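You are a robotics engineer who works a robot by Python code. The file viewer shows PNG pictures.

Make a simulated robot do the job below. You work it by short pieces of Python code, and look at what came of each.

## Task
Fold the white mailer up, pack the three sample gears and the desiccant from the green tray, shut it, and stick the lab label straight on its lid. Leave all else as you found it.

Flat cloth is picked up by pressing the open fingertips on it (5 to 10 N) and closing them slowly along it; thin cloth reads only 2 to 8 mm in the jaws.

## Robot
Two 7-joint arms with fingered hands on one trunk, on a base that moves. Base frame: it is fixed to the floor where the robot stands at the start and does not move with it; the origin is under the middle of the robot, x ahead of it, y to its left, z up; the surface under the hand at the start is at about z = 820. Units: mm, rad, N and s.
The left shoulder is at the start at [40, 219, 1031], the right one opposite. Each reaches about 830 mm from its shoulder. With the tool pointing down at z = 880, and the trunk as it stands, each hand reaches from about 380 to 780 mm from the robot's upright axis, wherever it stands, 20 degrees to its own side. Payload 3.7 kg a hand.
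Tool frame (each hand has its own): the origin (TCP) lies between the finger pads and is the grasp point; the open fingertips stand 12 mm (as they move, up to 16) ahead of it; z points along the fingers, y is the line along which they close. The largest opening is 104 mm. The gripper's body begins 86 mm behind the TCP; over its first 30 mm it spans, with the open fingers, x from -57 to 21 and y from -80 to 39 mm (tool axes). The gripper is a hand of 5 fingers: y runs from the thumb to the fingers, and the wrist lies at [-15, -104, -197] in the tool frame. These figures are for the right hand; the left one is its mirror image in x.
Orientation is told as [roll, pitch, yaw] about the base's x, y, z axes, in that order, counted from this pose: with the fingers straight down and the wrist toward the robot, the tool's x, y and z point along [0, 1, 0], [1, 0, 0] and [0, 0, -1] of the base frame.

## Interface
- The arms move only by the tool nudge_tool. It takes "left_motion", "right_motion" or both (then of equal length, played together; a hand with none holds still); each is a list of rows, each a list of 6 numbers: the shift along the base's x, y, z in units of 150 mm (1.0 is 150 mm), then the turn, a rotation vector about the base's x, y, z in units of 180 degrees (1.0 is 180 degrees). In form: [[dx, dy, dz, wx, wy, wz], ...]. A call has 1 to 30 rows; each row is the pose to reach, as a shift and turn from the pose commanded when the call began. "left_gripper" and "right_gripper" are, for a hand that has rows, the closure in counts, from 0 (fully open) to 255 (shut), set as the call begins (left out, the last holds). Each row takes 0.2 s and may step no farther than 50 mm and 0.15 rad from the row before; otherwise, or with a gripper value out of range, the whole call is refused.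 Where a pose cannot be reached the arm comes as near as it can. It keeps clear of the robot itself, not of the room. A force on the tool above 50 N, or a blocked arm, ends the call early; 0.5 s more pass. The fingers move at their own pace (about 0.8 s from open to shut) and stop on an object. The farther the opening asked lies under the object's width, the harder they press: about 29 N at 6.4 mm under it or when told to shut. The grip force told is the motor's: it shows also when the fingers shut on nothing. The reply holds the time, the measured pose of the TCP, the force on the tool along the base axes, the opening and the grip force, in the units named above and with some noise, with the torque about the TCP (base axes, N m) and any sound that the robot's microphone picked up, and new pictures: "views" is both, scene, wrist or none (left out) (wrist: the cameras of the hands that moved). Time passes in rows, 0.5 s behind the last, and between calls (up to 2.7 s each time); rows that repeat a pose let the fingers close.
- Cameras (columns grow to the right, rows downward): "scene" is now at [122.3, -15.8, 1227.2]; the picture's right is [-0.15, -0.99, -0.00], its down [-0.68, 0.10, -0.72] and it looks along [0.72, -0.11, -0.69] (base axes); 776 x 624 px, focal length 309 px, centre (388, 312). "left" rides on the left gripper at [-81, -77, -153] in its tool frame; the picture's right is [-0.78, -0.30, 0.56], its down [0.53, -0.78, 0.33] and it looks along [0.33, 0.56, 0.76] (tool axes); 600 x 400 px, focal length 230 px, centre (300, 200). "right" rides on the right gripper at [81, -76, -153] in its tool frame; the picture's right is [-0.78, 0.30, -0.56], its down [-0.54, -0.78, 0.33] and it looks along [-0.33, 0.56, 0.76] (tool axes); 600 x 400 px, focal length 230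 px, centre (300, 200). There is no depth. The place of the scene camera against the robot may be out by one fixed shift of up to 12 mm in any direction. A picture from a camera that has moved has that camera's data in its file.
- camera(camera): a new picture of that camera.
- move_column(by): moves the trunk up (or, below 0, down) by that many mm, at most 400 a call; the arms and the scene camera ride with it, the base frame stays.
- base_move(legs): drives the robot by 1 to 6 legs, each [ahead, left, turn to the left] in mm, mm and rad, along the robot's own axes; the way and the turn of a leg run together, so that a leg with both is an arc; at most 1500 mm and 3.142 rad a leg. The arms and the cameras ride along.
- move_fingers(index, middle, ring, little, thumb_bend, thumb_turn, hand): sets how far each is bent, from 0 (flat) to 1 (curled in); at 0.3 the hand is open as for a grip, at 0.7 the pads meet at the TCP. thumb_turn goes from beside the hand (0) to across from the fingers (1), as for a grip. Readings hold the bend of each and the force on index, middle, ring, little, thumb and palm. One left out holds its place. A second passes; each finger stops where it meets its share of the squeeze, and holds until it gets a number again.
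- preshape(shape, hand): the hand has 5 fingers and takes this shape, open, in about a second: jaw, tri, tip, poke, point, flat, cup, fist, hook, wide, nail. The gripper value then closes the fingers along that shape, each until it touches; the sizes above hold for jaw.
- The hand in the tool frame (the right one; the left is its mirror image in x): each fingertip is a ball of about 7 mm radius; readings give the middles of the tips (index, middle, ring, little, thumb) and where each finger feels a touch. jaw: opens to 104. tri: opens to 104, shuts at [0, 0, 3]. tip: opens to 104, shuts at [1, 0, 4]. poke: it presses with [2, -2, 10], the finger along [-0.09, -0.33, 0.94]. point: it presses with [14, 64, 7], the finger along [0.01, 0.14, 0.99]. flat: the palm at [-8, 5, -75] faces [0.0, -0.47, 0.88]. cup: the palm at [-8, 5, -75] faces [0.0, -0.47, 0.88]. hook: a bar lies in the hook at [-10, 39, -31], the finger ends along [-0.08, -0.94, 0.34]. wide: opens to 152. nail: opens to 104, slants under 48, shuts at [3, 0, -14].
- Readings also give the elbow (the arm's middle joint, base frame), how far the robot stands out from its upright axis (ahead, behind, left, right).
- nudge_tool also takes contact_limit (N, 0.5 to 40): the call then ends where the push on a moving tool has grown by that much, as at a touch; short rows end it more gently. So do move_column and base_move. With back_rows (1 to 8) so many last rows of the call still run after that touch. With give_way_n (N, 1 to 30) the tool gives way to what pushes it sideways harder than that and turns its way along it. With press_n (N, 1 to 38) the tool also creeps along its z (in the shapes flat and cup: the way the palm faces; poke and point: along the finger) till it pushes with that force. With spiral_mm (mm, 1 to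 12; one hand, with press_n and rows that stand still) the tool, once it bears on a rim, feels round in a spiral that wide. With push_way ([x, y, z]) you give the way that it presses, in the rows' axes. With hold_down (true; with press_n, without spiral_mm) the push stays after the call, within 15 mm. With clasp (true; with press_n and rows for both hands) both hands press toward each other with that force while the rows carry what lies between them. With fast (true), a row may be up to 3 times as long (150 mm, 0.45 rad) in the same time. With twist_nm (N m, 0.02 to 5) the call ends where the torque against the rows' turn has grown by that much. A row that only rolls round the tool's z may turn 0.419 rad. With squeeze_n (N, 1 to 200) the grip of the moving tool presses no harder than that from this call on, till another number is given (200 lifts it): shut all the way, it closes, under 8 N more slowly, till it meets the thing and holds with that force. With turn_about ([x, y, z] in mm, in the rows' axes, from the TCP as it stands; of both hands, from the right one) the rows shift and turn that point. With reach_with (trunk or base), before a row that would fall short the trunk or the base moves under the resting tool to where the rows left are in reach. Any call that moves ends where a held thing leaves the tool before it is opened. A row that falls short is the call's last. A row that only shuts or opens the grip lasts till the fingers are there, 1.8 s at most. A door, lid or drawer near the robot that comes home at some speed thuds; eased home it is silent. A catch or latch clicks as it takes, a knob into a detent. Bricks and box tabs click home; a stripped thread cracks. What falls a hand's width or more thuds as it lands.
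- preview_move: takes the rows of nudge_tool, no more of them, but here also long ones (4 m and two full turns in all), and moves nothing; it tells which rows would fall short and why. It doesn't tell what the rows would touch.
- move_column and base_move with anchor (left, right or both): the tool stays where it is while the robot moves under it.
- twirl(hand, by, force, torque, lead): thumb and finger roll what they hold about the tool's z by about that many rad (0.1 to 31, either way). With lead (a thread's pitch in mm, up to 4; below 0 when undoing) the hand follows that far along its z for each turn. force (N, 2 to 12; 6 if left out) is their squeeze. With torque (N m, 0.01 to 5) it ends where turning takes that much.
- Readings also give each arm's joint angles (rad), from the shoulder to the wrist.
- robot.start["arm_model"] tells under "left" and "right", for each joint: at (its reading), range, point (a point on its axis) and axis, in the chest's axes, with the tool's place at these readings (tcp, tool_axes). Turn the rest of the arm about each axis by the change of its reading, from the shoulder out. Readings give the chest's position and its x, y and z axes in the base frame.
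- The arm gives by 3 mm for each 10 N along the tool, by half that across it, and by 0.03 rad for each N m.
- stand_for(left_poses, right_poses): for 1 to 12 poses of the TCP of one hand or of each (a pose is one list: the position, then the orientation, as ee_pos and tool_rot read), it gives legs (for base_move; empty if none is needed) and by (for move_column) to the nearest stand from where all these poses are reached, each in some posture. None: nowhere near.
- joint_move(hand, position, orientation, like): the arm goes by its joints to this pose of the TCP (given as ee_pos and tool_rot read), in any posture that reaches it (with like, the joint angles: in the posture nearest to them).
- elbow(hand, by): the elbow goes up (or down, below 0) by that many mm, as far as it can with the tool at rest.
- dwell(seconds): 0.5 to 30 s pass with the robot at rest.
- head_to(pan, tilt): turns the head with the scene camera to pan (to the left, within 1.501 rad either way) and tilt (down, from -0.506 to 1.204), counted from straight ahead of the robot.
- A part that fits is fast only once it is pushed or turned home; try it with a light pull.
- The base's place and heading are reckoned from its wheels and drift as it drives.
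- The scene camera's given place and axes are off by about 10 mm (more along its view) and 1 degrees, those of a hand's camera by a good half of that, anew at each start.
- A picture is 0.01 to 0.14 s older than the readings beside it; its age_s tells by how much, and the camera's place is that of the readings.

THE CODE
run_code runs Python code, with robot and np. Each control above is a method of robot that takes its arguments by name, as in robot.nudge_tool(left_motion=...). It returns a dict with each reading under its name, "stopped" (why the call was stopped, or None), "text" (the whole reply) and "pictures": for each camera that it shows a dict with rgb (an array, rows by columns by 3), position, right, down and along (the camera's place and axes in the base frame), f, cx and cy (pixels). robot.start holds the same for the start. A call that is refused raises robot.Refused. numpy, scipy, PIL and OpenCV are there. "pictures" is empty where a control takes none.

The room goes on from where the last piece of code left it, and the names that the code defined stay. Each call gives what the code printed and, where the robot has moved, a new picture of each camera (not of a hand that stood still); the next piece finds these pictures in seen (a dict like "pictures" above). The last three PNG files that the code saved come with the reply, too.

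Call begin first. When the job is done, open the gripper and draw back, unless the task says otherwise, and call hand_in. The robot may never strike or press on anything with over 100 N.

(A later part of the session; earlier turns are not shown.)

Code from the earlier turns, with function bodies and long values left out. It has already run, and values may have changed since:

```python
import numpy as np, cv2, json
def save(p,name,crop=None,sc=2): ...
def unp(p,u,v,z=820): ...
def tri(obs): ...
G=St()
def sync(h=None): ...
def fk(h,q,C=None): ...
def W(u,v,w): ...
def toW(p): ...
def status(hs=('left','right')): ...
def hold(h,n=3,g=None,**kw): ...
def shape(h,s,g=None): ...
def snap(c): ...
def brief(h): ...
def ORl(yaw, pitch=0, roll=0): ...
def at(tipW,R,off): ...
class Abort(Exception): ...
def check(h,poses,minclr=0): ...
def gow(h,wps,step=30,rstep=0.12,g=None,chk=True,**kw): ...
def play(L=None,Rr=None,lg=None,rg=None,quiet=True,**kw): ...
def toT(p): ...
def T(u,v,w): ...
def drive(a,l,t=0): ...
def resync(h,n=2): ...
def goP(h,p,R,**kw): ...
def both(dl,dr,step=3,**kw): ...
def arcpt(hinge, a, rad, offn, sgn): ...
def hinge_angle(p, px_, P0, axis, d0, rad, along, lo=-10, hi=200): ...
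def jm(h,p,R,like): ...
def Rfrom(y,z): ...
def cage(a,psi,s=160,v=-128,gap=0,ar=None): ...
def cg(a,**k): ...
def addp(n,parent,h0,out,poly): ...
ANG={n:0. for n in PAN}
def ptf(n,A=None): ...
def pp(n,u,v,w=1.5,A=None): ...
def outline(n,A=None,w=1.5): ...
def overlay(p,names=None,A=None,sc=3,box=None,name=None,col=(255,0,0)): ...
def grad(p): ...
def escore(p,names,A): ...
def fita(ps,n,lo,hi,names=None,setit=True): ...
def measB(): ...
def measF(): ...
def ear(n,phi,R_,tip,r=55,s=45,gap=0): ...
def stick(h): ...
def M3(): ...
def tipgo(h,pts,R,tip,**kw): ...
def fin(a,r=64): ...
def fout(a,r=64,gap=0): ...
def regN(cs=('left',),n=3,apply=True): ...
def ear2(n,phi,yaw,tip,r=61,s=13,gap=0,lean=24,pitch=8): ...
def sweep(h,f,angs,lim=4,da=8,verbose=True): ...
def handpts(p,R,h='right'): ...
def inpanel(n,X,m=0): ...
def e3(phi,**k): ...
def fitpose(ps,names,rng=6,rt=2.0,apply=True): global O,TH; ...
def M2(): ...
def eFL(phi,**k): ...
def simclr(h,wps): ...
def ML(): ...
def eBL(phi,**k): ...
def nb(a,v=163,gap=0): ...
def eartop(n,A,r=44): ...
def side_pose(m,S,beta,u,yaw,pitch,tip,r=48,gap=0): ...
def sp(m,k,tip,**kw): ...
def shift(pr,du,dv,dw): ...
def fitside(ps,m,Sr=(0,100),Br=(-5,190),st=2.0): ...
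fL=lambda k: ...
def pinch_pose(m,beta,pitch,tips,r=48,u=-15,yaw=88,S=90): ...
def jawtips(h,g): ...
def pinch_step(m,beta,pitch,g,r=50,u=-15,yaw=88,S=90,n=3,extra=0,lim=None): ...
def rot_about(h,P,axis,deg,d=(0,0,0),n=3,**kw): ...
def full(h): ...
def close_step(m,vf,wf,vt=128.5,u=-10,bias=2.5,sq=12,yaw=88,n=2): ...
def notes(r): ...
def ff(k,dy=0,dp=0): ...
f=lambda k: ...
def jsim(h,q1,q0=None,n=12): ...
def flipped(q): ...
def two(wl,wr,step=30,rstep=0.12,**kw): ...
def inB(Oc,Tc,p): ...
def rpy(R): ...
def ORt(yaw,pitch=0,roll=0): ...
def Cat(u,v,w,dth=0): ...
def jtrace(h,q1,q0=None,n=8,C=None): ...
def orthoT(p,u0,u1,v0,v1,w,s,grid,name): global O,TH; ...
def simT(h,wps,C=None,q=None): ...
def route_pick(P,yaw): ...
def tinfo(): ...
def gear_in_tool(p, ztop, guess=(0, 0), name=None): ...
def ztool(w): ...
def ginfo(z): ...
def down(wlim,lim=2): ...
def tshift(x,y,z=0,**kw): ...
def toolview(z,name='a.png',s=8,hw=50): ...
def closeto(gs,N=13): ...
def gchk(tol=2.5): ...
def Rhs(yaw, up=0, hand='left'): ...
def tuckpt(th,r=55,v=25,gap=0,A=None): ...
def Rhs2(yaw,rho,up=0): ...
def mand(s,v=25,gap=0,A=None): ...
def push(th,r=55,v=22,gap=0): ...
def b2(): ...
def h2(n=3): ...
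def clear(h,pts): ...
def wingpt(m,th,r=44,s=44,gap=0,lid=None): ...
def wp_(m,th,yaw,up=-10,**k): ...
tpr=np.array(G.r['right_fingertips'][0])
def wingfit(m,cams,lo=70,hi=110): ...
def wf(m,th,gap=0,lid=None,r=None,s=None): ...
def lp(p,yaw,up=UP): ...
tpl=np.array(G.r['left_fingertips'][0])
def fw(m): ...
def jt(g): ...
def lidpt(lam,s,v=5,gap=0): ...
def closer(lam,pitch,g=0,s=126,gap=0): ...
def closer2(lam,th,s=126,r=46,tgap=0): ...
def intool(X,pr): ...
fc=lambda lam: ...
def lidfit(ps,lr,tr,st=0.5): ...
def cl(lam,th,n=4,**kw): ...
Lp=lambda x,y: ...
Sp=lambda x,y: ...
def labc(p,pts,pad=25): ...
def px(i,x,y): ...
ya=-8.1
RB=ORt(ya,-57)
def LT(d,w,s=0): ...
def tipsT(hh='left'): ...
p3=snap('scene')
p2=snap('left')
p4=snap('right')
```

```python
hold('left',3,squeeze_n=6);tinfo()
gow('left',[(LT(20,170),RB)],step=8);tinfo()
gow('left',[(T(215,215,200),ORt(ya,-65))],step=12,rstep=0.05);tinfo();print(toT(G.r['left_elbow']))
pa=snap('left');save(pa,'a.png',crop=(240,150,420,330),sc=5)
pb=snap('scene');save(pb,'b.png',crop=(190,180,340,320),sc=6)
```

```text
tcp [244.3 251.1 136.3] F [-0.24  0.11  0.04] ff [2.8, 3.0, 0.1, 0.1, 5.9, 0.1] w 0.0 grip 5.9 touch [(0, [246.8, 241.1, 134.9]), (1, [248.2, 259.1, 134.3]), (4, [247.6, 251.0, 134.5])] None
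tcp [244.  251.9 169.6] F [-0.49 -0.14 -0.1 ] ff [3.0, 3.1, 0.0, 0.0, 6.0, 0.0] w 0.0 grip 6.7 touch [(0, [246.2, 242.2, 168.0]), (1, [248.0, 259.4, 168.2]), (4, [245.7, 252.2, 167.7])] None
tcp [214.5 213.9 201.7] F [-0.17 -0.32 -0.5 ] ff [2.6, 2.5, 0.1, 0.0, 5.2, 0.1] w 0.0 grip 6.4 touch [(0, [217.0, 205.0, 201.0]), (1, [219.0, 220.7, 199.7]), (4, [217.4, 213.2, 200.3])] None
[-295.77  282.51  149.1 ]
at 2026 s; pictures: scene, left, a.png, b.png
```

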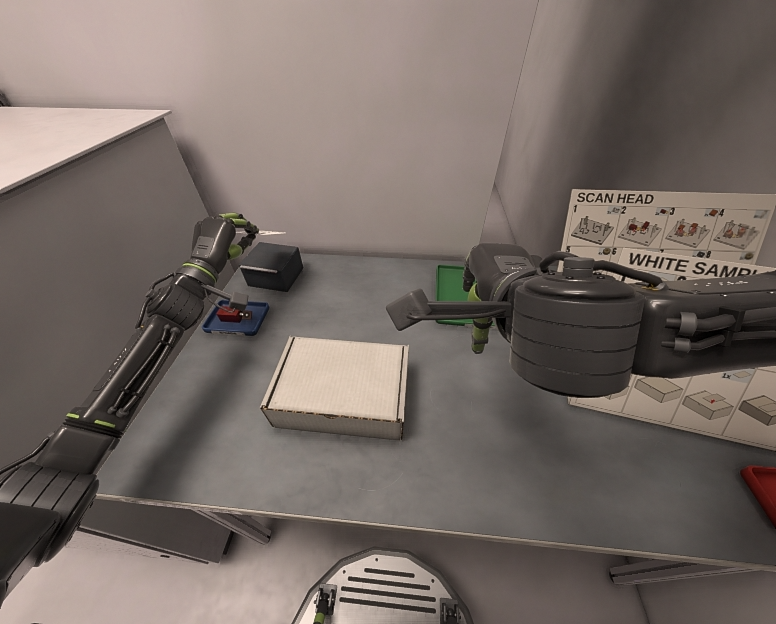

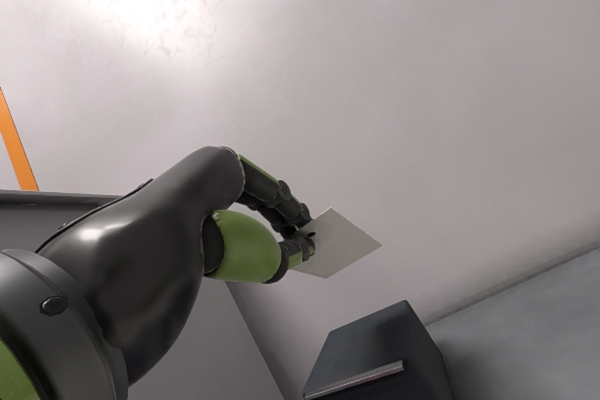

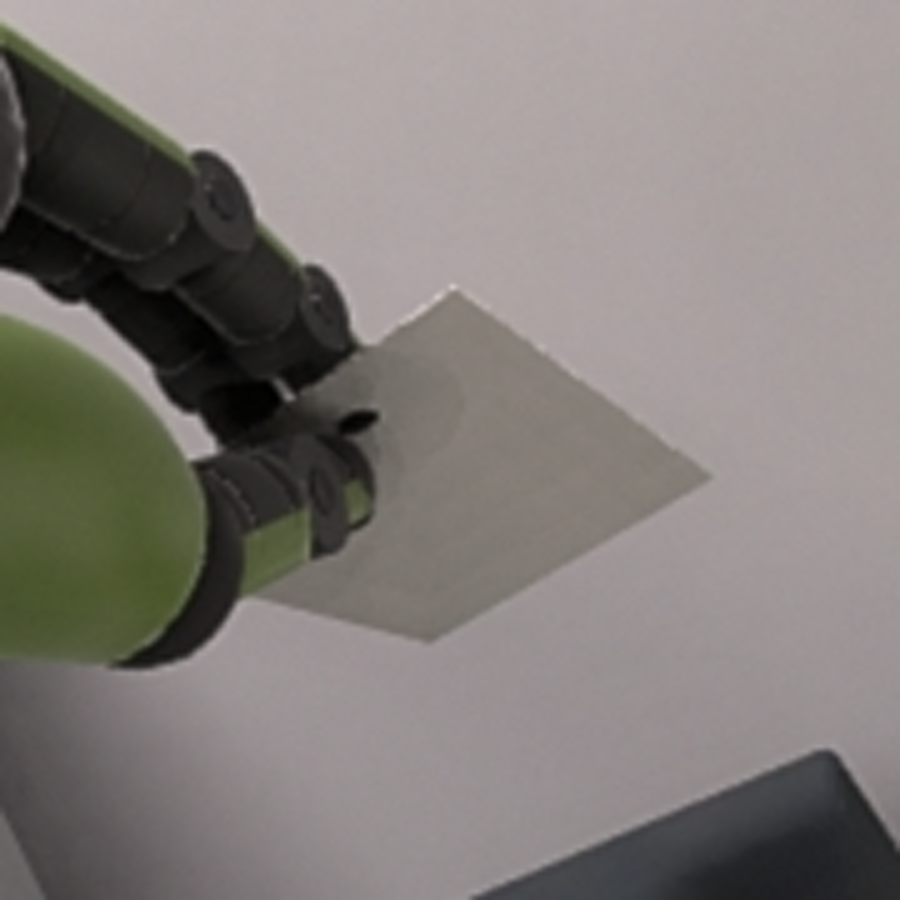

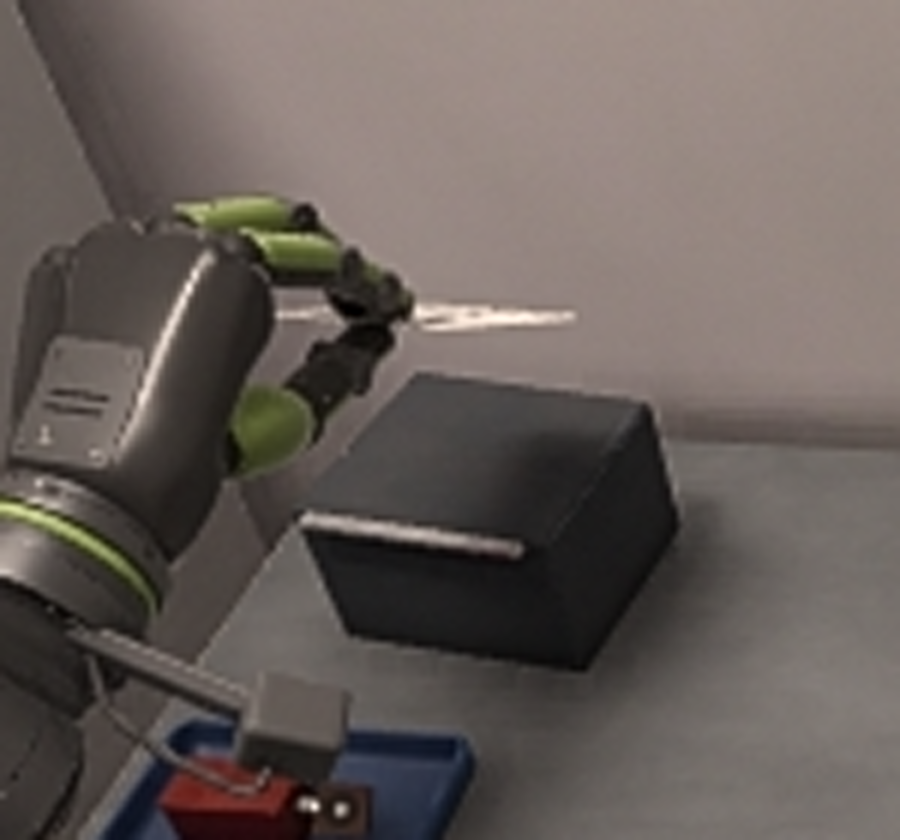

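```python
C3=Cat(-640,-140,376)
RP=ORl(0,-68)
q=np.array(G.r['left_joint angles']);p_,R_=fk('left',q,C3)[:2];print(toW(p_))
simT('left',[(W(0,100,200),ORl(-3,-66)),(W(-35,0,150),RP),(W(-41,0,96),RP),(W(-90,0,96),RP),(W(-120,150,200),RP)],C3,q)
q=np.array(G.r['right_joint angles']);p_,R_=fk('right',q,C3)[:2];print(toW(p_))
for yw in (45,65):
    RR=ORl(yw,-19)
    simT('right',[(at((20,-170,170),RR,tpr),RR),(at((45,0,130),RR,tpr),RR),(at((45,0,80),RR,tpr),RR),(at((-45,25,80),RR,tpr),RR)],C3,q)
print(tpr,tpl)
```

```text
[ 72.09 211.15 201.69]
 err 0 clr 122 hand-lid 119 arm-lid 127 q=[ 0.18  0.36 -0.18  1.89 -0.53 -0.29  0.88] elbow=[-526.  188.   87.] wrist=[-260.  113.  185.]
 err 0 clr 83 hand-lid 68 arm-lid 134 q=[-0.01 -0.2  -0.08  1.85 -0.96 -0.02  0.75] elbow=[-584.   14.   66.] wrist=[-297.    2.  127.]
 err 0 clr 37 hand-lid 20 arm-lid 141 q=[-0.05 -0.3   0.04  1.71 -0.7   0.21  0.42] elbow=[-596.  -14.   72.] wrist=[-303.    2.   73.]
 err 0 clr 53 hand-lid 42 arm-lid 167 q=[-0.21 -0.3   0.01  1.85 -0.7   0.23  0.42] elbow=[-645.  -15.   76.] wrist=[-352.    2.   73.]
 err 0 clr 84 hand-lid 74 arm-lid 196 q=[-0.26  0.34  0.1   2.23 -0.42 -0.18  0.76] elbow=[-656.  187.   83.] wrist=[-380.  153.  177.]
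[-174.09 -221.89  270.43]
 err 0 clr 251 hand-lid 115 arm-lid 262 q=[ 1.57  0.59 -1.74  1.47  1.4  -0.43  0.22] elbow=[-330. -521.  374.] wrist=[-128. -314.  325.]
 err 0 clr 233 hand-lid 74 arm-lid 157 q=[ 1.47  0.07 -1.74  1.    1.25 -0.42  0.4 ] elbow=[-287. -364.  343.] wrist=[-100. -144.  285.]
 err 0 clr 183 hand-lid 24 arm-lid 107 q=[ 1.39  0.03 -1.77  0.92  1.22 -0.34  0.37] elbow=[-291. -353.  314.] wrist=[-100. -144.  235.]
 err 0 clr 183 hand-lid 24 arm-lid 106 q=[ 1.31  0.14 -1.67  1.37  0.59 -0.6   0.94] elbow=[-297. -385.  293.] wrist=[-190. -118.  235.]
 err 0 clr 201 hand-lid 114 arm-lid 279 q=[ 1.42  0.53 -1.47  1.19  2.05 -0.72 -0.77] elbow=[-323. -503.  336.] wrist=[ -78. -342.  325.]
 err 0 clr 212 hand-lid 74 arm-lid 161 q=[ 1.38 -0.01 -1.49  0.66  2.03 -0.65 -0.81] elbow=[-291. -337.  318.] wrist=[ -51. -173.  285.]
 err 0 clr 183 hand-lid 24 arm-lid 113 q=[ 1.28 -0.08 -1.43  0.52  2.06 -0.64 -0.98] elbow=[-300. -317.  290.] wrist=[ -51. -173.  235.]
 err 0 clr 183 hand-lid 24 arm-lid 108 q=[ 1.45  0.12 -1.88  1.18  1.74 -0.25 -0.18] elbow=[-289. -380.  333.] wrist=[-140. -147.  235.]
[2.8 0.3 2.6] [-2.2 -0.4  3.2]
at 2026 s; pictures: none, as the robot has not moved
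```

```python
drive(-170,-35,0);tinfo()
r=robot.elbow(hand='left',by=70);G.r=r;notes(r);sync('left');status()
S=snap('scene');Rr_=snap('right')
ANG['lid']=91.5
overlay(S,['lid','F','SL','SR'],sc=5,name='a.png')
pa=snap('left');save(pa,'b.png',crop=(240,150,420,330),sc=4)
```

```text
chest [-630.75 -152.96  374.9 ] [-170.7, -389.8, -0.088] None
tcp [ 44.3 182.2 200.1] F [ 0.   0.  -0.2] ff [2.5, 2.6, 0.0, 0.0, 5.1, 0.1] w 0.0 grip 6.0 touch [(0, [46.4, 172.2, 199.6]), (1, [48.8, 189.3, 197.9]), (4, [46.3, 182.4, 198.8])] None
left tcp [ 82.4 203.1 201. ] rpy [  0.3 -65.   -7.1] elbow [-420.  318.  222.] wrist [-138.  245.  191.] clr 105 q [ 0.64  0.92 -0.76  1.46  1.69  0.34 -0.65]
right tcp [-163.5 -233.3  269.1] rpy [  0.2 -21.9   0.3] elbow [-283. -538.  392.] wrist [-334. -248.  413.] clr 338 q [ 1.62  0.65 -1.45  2.46  0.68 -1.81  1.64]
at 2031 s; pictures: scene, right, left, a.png, b.png
```

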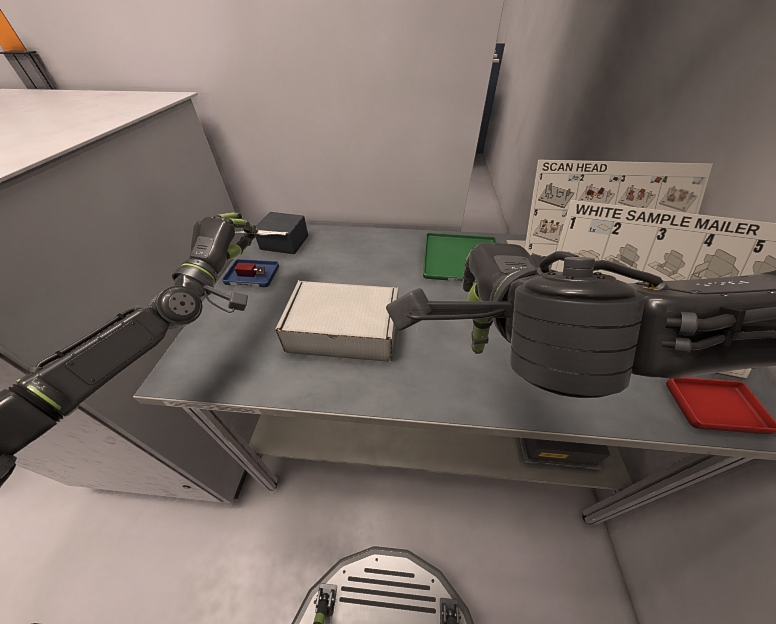

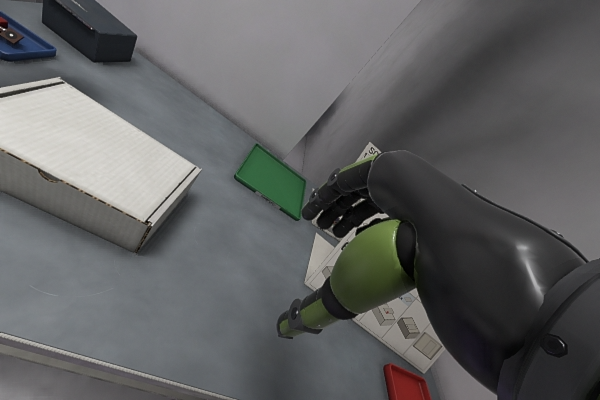

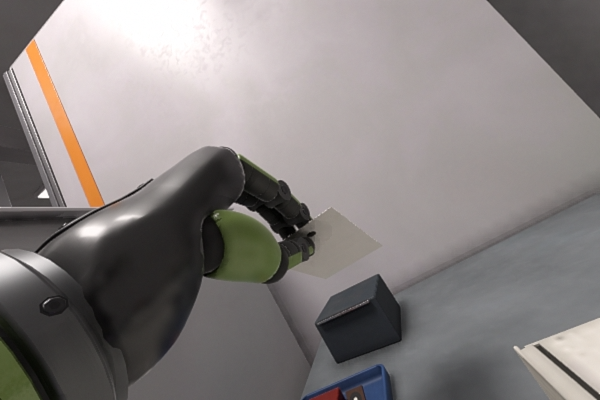

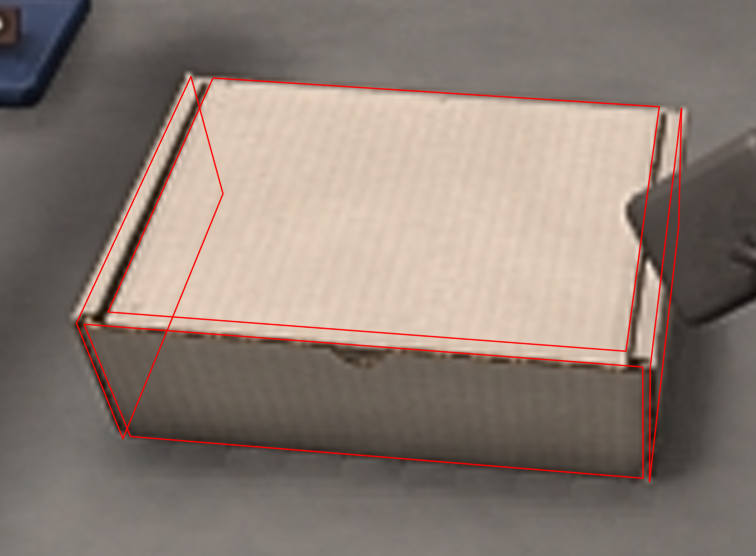

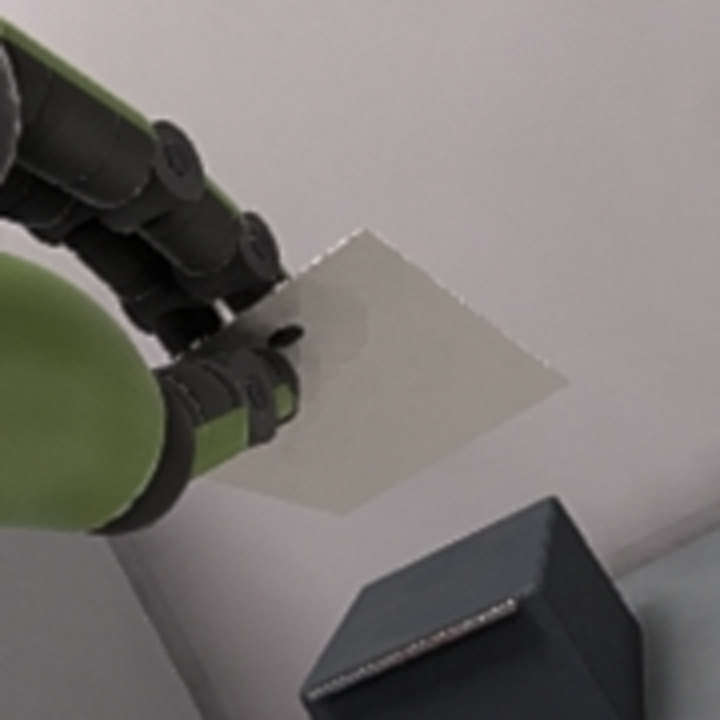

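```python
RP=ORl(0,-68)
gow('left',[(W(10,100,200),ORl(-3,-66)),(W(-36,0,170),RP)],step=15,rstep=0.05);brief('left');status(('left',))
shape('right','poke')
RR=ORl(50,-19)
gow('right',[(at((-20,-200,220),ORl(25,-19),tpr),ORl(25,-19)),(at((50,-110,150),RR,tpr),RR)]);status(('right',))
ps=[snap('left'),snap('scene'),snap('right')]
save(ps[0],'a.png',crop=(240,150,480,390),sc=4);save(ps[1],'b.png',crop=(260,230,420,370),sc=6);save(ps[2],'c.png',sc=2)
```

```text
l tcp [-35.2  -1.4 168.2] F [-0.4 -0.   0.2] ff [2.6, 2.5, 0.0, 0.1, 4.9, 0.0] touch [(0, [-32.3, -10.8, 167.0]), (1, [-32.7, 7.1, 167.2]), (4, [-32.7, -1.4, 167.9])] th [-34.5  -1.3 161.1] ix [-29.6 -10.6 171.6] None
left tcp [-35.2  -1.4 168.2] rpy [  0.5 -67.8  -0.6] elbow [-436.  253.  139.] wrist [-257.   14.  148.] clr 103 q [ 0.43  0.63 -0.96  1.95  2.02  0.98 -1.49]
right poke None w 0.0 tips [[2.0, 2.9, 4.2], [-9.0, -3.0, -45.5], [-25.1, -8.3, -49.7], [-38.3, -9.3, -56.3], [11.0, -0.3, -37.1]] bend [0.7, 0.92, 0.91, 0.92, 1.0, 0.93]
right tcp [  54.8 -113.7  152.6] rpy [ -0.1 -19.2  49.9] elbow [-247. -460.  341.] wrist [ -42. -249.  305.] clr 246 q [ 1.46  0.37 -1.62  1.23  1.51 -0.47 -0.01]
at 2040 s; pictures: scene, right, left, a.png, b.png, c.png
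```

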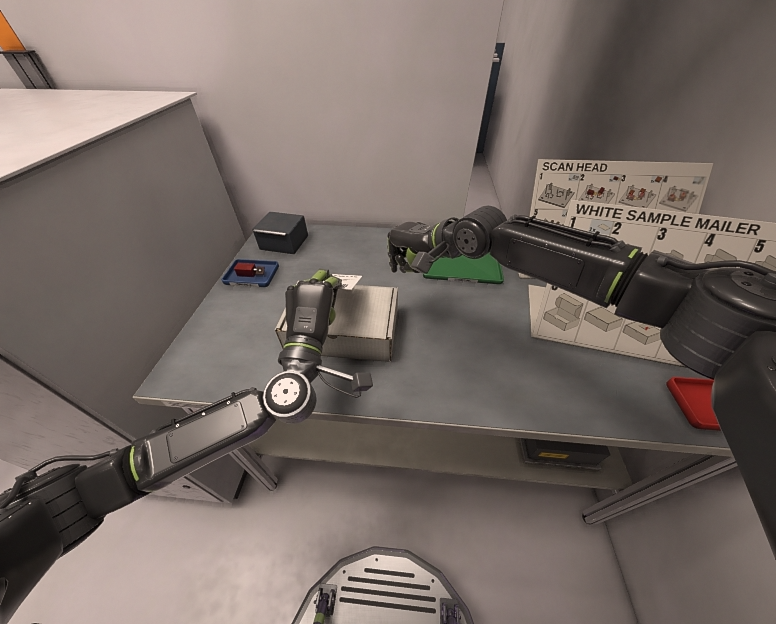

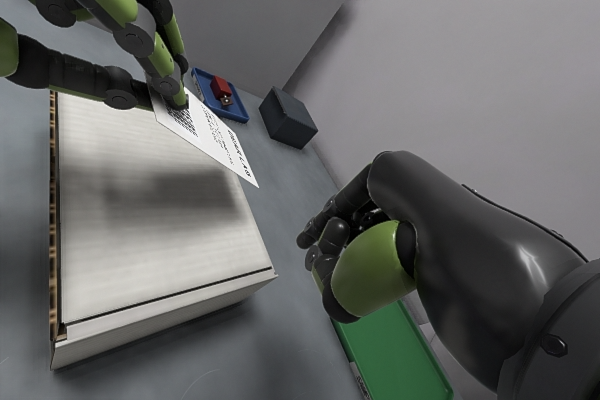

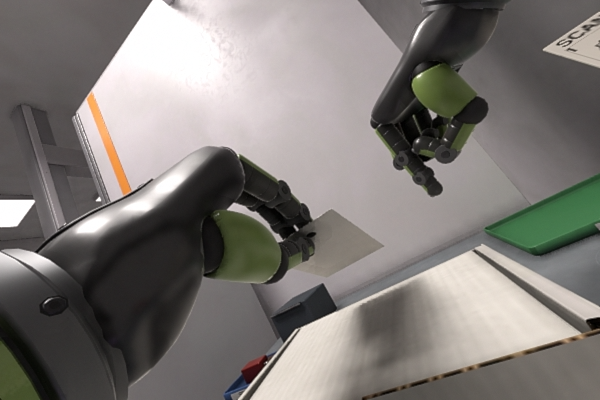

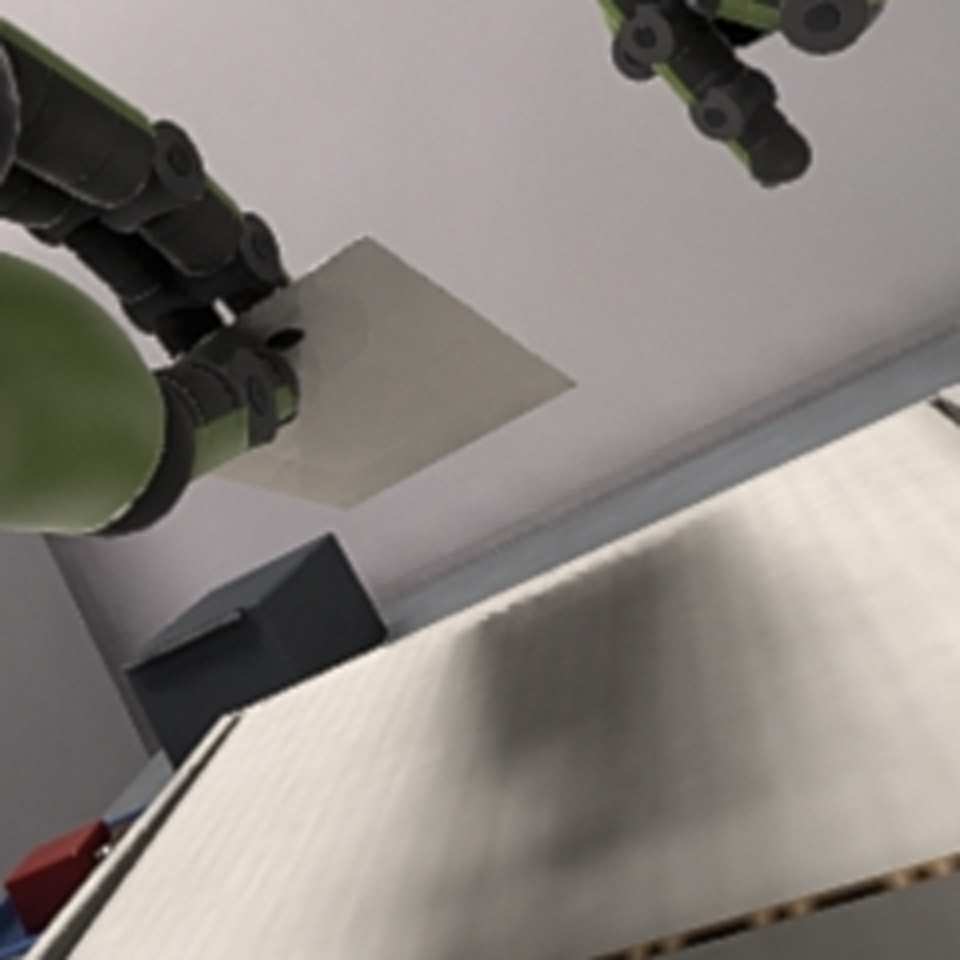

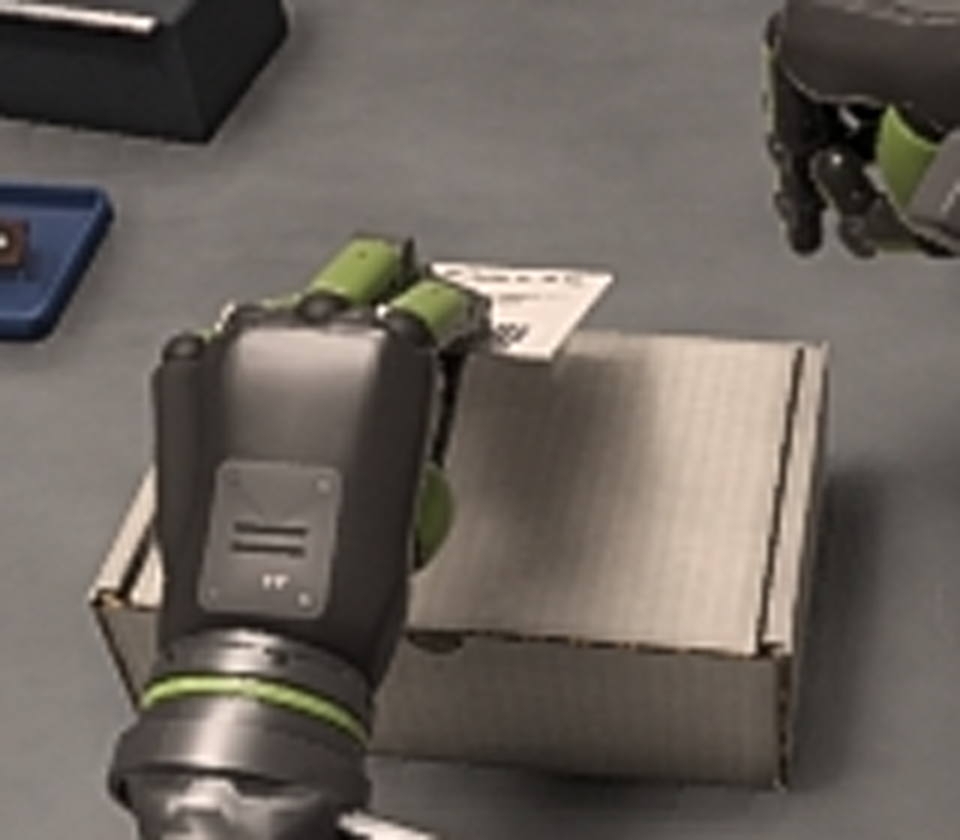

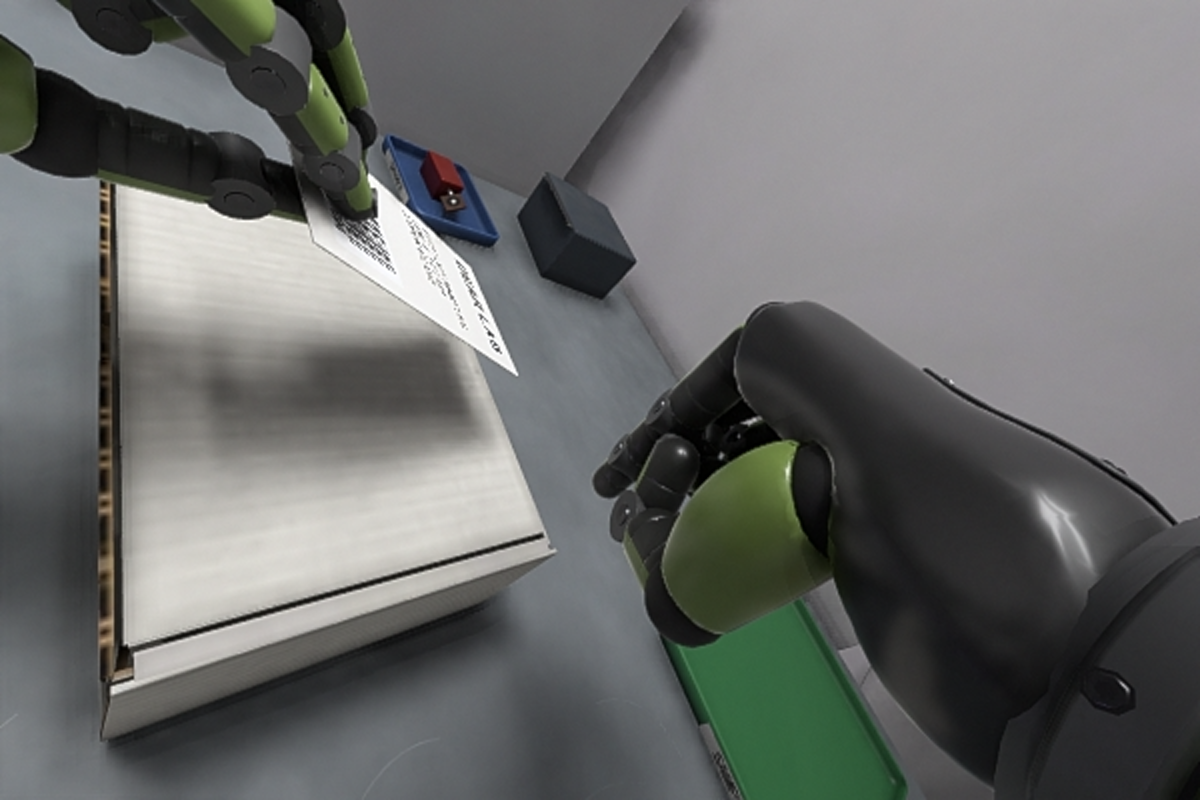

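```python
def cp(p,x,y,b=(0,0),sc=1):return (p,b[0]+(x+.5)/sc-.5,b[1]+(y+.5)/sc-.5)
L_=lambda x,y:cp(ps[0],x,y,(240,150),4);S_=lambda x,y:cp(ps[1],x,y,(260,230),6);R_=lambda x,y:cp(ps[2],x,y,(0,0),2)
obs={'NR':[L_(366,235),S_(551,360),R_(313,240)],'FR':[L_(579,383),S_(614,274),R_(518,376)],'FL':[L_(345,510),S_(431,263),R_(471,266)],
'lidFR':[L_(931,398),S_(797,346),R_(541,532)],'lidNR':[S_(757,648),R_(126,646)]}
Q={}
for k,o in obs.items():
    X,e=tri(o);Q[k]=toW(X);print(k,Q[k].round(1),[x.tolist() for x in e])
for a,b in(('NR','FR'),('FR','FL'),('lidNR','lidFR')):
    d=Q[b]-Q[a];print(a,b,np.linalg.norm(d).round(1),'yaw',np.degrees(np.arctan2(d[1],d[0])).round(1),'slope',np.degrees(np.arcsin(d[2]/np.linalg.norm(d))).round(1))
overlay(ps[2],['lid','F','SR'],sc=3,name='a.png')
```

```text
NR [-45.2 -40.7 175.3] [[1.6, -0.8], [-0.8, -0.5], [-1.7, 1.2]]
FR [ 56.5 -41.8 125.4] [[-0.1, -0.4], [-0.3, -0.0], [0.0, 0.8]]
FL [ 54.7  29.8 126.1] [[2.2, -2.8], [-2.1, 0.1], [-0.9, 1.7]]
lidFR [  70.9 -108.1   82.8] [[-1.2, -0.2], [-0.3, 0.2], [0.5, 1.4]]
lidNR [ -75.4 -107.3   79.3] [[-0.7, -0.3], [-0.7, 3.0]]
NR FR 113.3 yaw -0.6 slope -26.1
FR FL 71.6 yaw 91.5 slope 0.6
lidNR lidFR 146.3 yaw -0.3 slope 1.3
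at 2040 s; pictures: a.png
```

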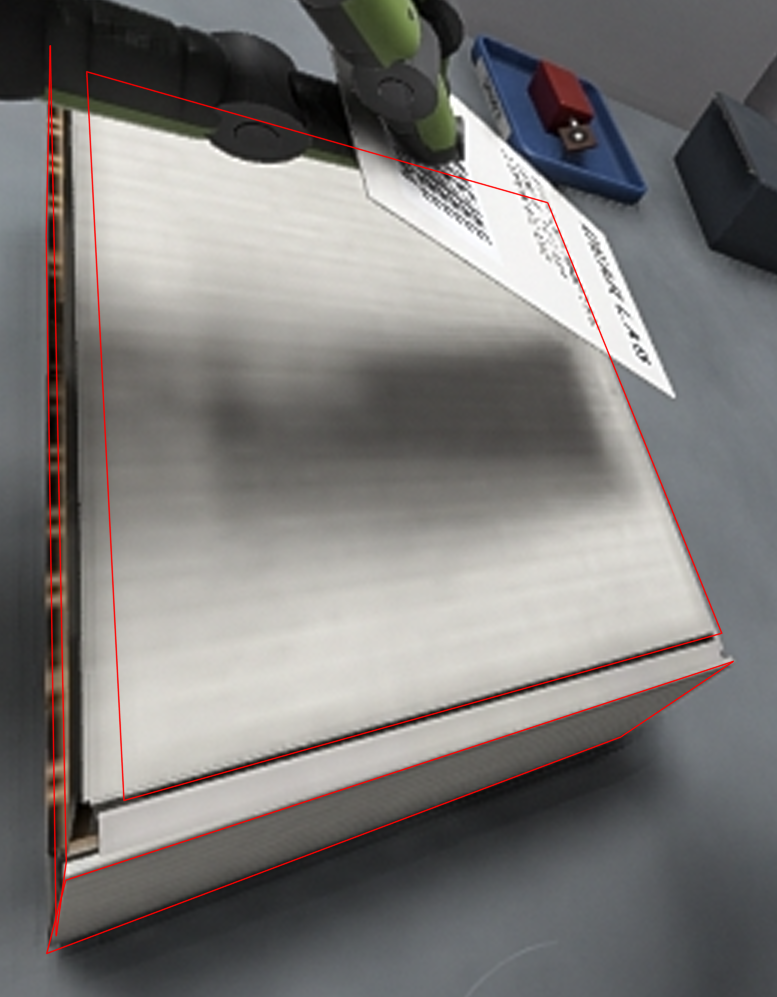

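```python
RP=ORl(0,-74)
resync('left',2)
gow('left',[(W(-39.5,2,150),ORl(0,-71)),(W(-39.5,2,121),RP)],step=6,rstep=0.03,contact_limit=3);brief('left');status(('left',))
gow('right',[(at((60,-85,120),RR,tpr),RR)])
ps=[snap('left'),snap('scene'),snap('right')]
save(ps[0],'a.png',crop=(240,150,480,390),sc=4);save(ps[1],'b.png',crop=(260,250,420,390),sc=6);save(ps[2],'c.png',crop=(0,0,360,360),sc=3)
```

```text
l tcp [-40.3   2.5 122. ] F [ 0.4 -0.7  0.5] ff [2.8, 2.6, 0.0, 0.1, 5.4, 0.0] touch [(0, [-36.9, -6.3, 120.6]), (1, [-38.4, 11.3, 121.3]), (4, [-37.2, 2.4, 121.6])] th [-38.8   2.4 115. ] ix [-35.   -6.7 126. ] None
left tcp [-40.3   2.5 122. ] rpy [ -0.9 -74.1   0.9] elbow [-442.  241.  125.] wrist [-261.   18.   76.] clr 39 q [ 0.38  0.6  -1.03  1.76  1.68  1.03 -1.18]
at 2044 s; pictures: scene, right, left, a.png, b.png, c.png
```

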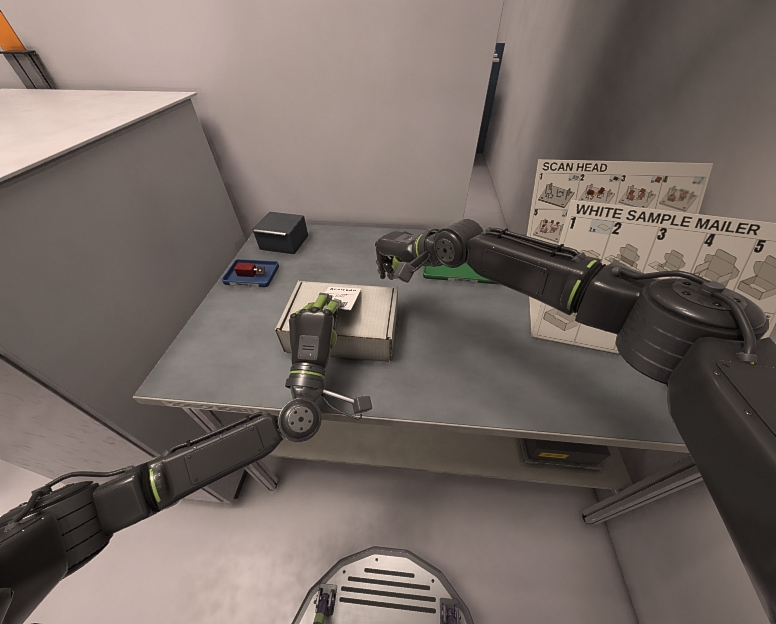

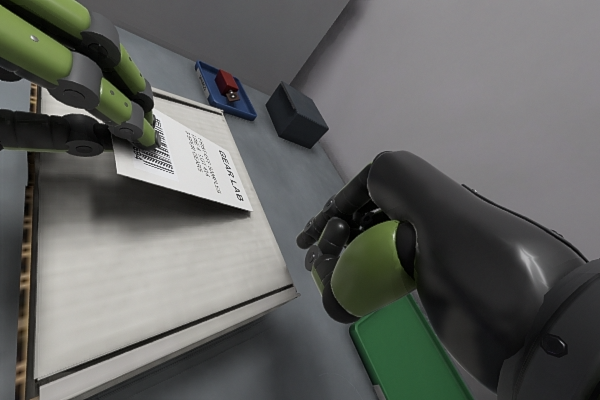

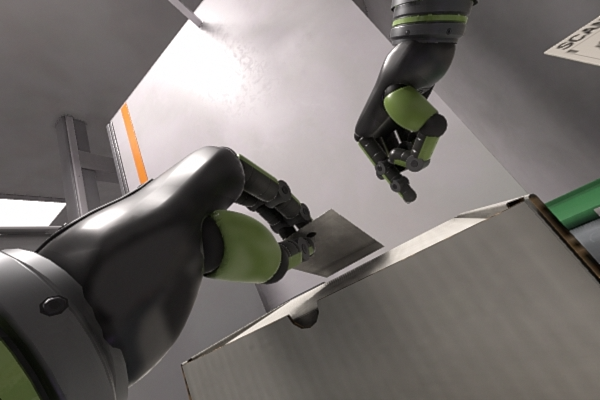

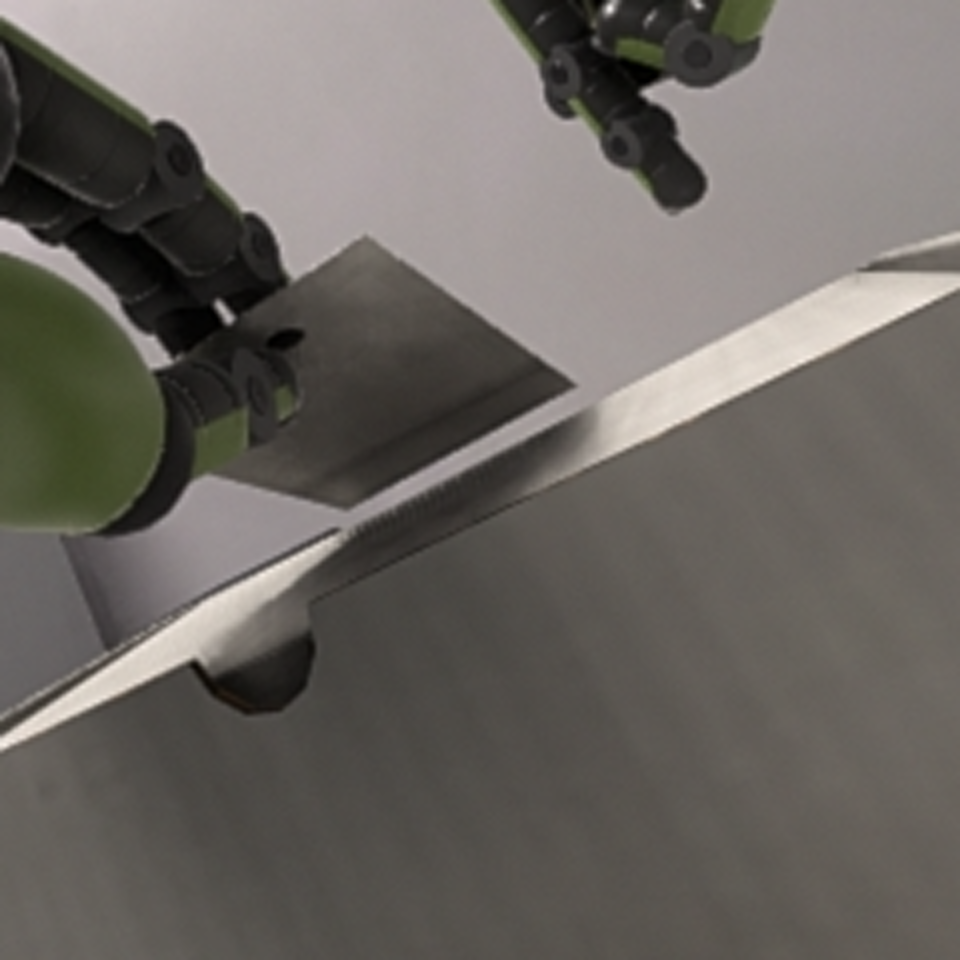

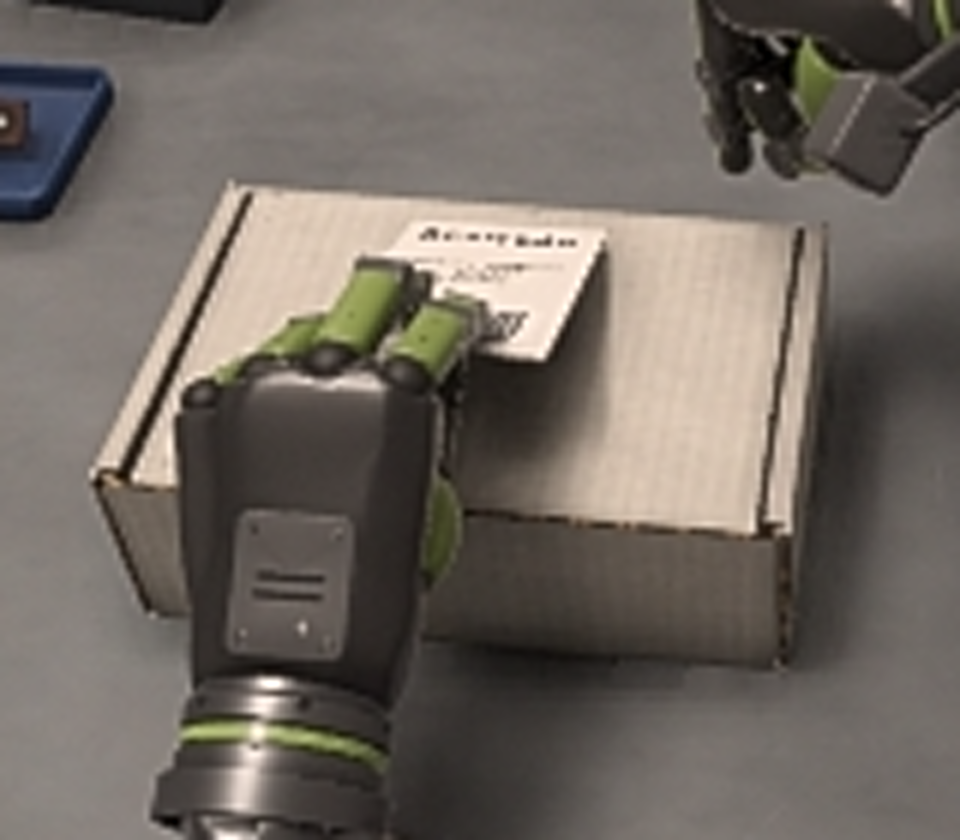

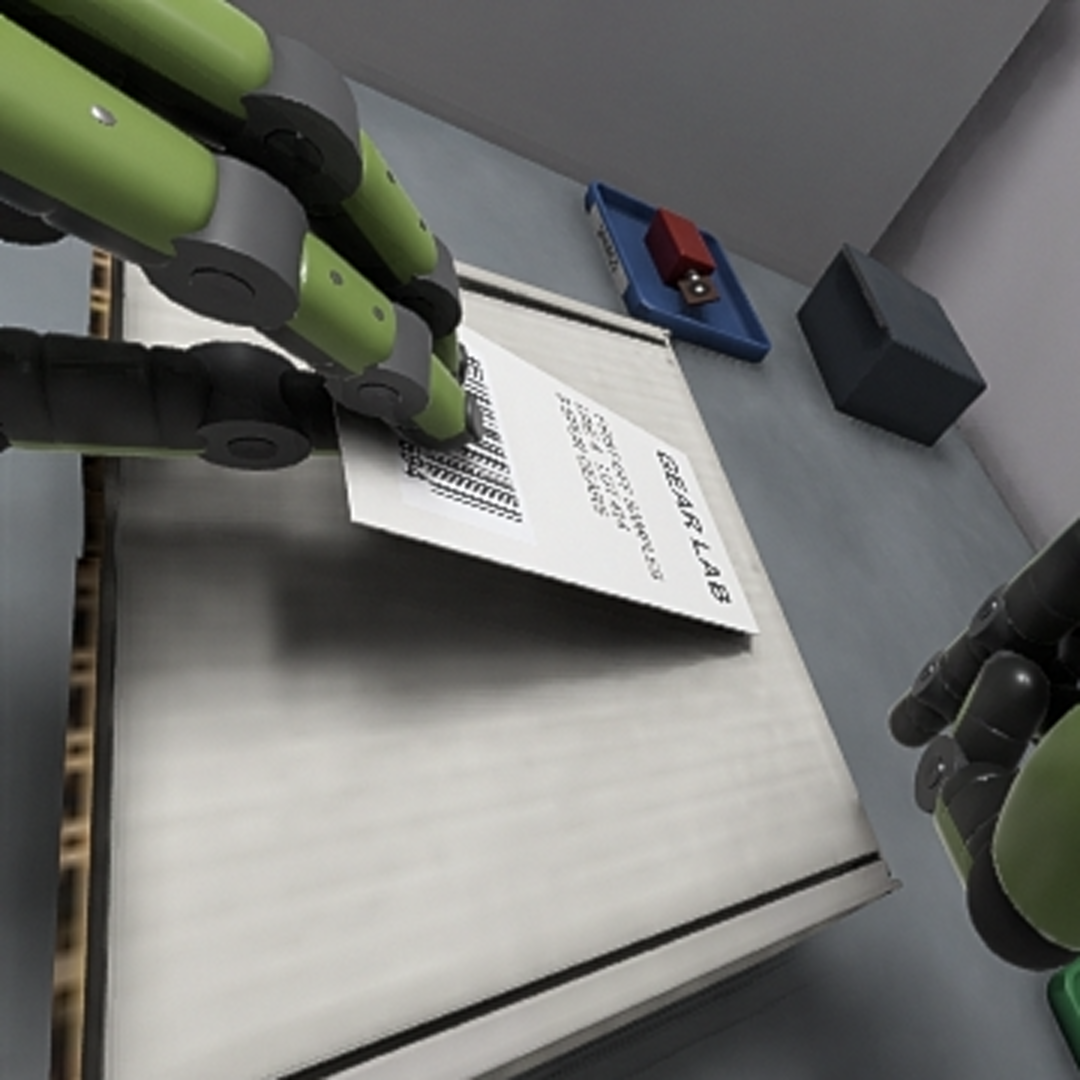

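```python
L_=lambda x,y:cp(ps[0],x,y,(240,150),4);S_=lambda x,y:cp(ps[1],x,y,(260,250),6);R_=lambda x,y:cp(ps[2],x,y,(0,0),3)
obs={'NR':[L_(366,235),S_(546,362),R_(351,521)],'FR':[L_(579,385),S_(607,229),R_(760,633)],'FL':[L_(345,510),S_(415,219),R_(682,452)],
'lidFR':[L_(858,270),S_(797,228),R_(877,852)],'lidFL':[S_(252,194),R_(669,345)],'thIP':[L_(257,390),R_(253,443)]}
Q={}
for k,o in obs.items():
    X,e=tri(o);Q[k]=toW(X);print(k,Q[k].round(1),[x.tolist() for x in e])
for a,b in(('NR','FR'),('FR','FL'),('lidFR','lidFL')):
    d=Q[b]-Q[a];print(a,b,np.linalg.norm(d).round(1),'yaw',np.degrees(np.arctan2(d[1],d[0])).round(1),'slope',np.degrees(np.arcsin(d[2]/np.linalg.norm(d))).round(1))
for nm,pts,w in(('far edge',[(760,633),(682,452)],Q['FR'][2]),('lid back',[(877,852),(669,345)],81.5),('lid right',[(280,1078),(877,852)],80.5),('lid front',[(108,1070),(125,265)],79)):
    X=[toW(unp(*R_(*a),820+w)) for a in pts];d=X[1]-X[0];print(nm,np.round(X,1).tolist(),np.degrees(np.arctan2(d[1],d[0])).round(1))
```

```text
NR [-51.3 -36.2 127.2] [[0.8, -0.2], [-0.5, -0.5], [-2.0, 1.8]]
FR [ 55.7 -36.8  88.4] [[-0.9, -0.3], [-0.3, 0.2], [0.8, 1.4]]
FL [54.5 38.2 87.8] [[0.0, -0.9], [-0.6, 0.3], [0.7, 1.2]]
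lidFR [  71.4 -108.3   81.6] [[-0.9, 0.2], [-0.1, 0.1], [0.6, 1.3]]
lidFL [ 72.7 107.4  81.8] [[-0.0, -0.6], [-0.9, 0.5]]
thIP [-59.3  -7.  112.8] [[-0.3, -0.1], [0.2, 0.4]]
NR FR 113.8 yaw -0.3 slope -19.9
FR FL 75.0 yaw 91.0 slope -0.5
lidFR lidFL 215.7 yaw 89.7 slope 0.1
far edge [[55.5, -35.3, 88.4], [53.7, 39.1, 88.4]] 91.4
lid back [[71.5, -107.1, 81.5], [74.9, 109.6, 81.5]] 89.1
lid right [[-58.6, -106.0, 80.5], [72.4, -106.9, 80.5]] -0.4
lid front [[-75.6, -96.6, 79.0], [-74.3, 77.4, 79.0]] 89.6
at 2044 s; pictures: none, as the robot has not moved
```

```python
gow('left',[(W(-39.8,1.3,113),ORl(-0.4,-73))],step=3,rstep=0.03,contact_limit=2.5);brief('left')
gow('left',[(W(-42,1.3,105),ORl(-0.4,-68))],step=3,rstep=0.03,contact_limit=2.5);brief('left');status(('left',))
ps=[snap('left'),snap('scene'),snap('right')]
save(ps[0],'a.png',crop=(240,150,480,390),sc=4);save(ps[1],'b.png',crop=(260,250,420,390),sc=6);save(ps[2],'c.png',crop=(0,0,360,360),sc=3)
```

```text
l tcp [-41.1   1.2 114.6] F [-0.1  0.1  0.2] ff [2.7, 2.7, 0.0, 0.0, 5.4, 0.0] touch [(0, [-38.0, -8.1, 114.0]), (1, [-36.5, 9.9, 113.2]), (4, [-37.3, 1.0, 113.4])] th [-39.7   1.1 107.6] ix [-36.8  -8.5 118.3] None
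l tcp [-43.8   2.1 105.9] F [0.3 0.7 0.6] ff [2.7, 3.0, 0.0, 0.1, 5.6, 0.1] touch [(0, [-40.5, -6.4, 105.1]), (1, [-39.2, 11.3, 103.7]), (4, [-41.7, 2.6, 103.3])] th [-43.    2.1  98.8] ix [-39.3  -7.6 109.1] None
left tcp [-43.8   2.1 105.9] rpy [ -0.5 -68.   -0. ] elbow [-447.  242.  128.] wrist [-266.   17.   84.] clr 48 q [ 0.36  0.61 -1.02  1.8   1.81  0.99 -1.27]
at 2046 s; pictures: scene, left, a.png, b.png, c.png
```

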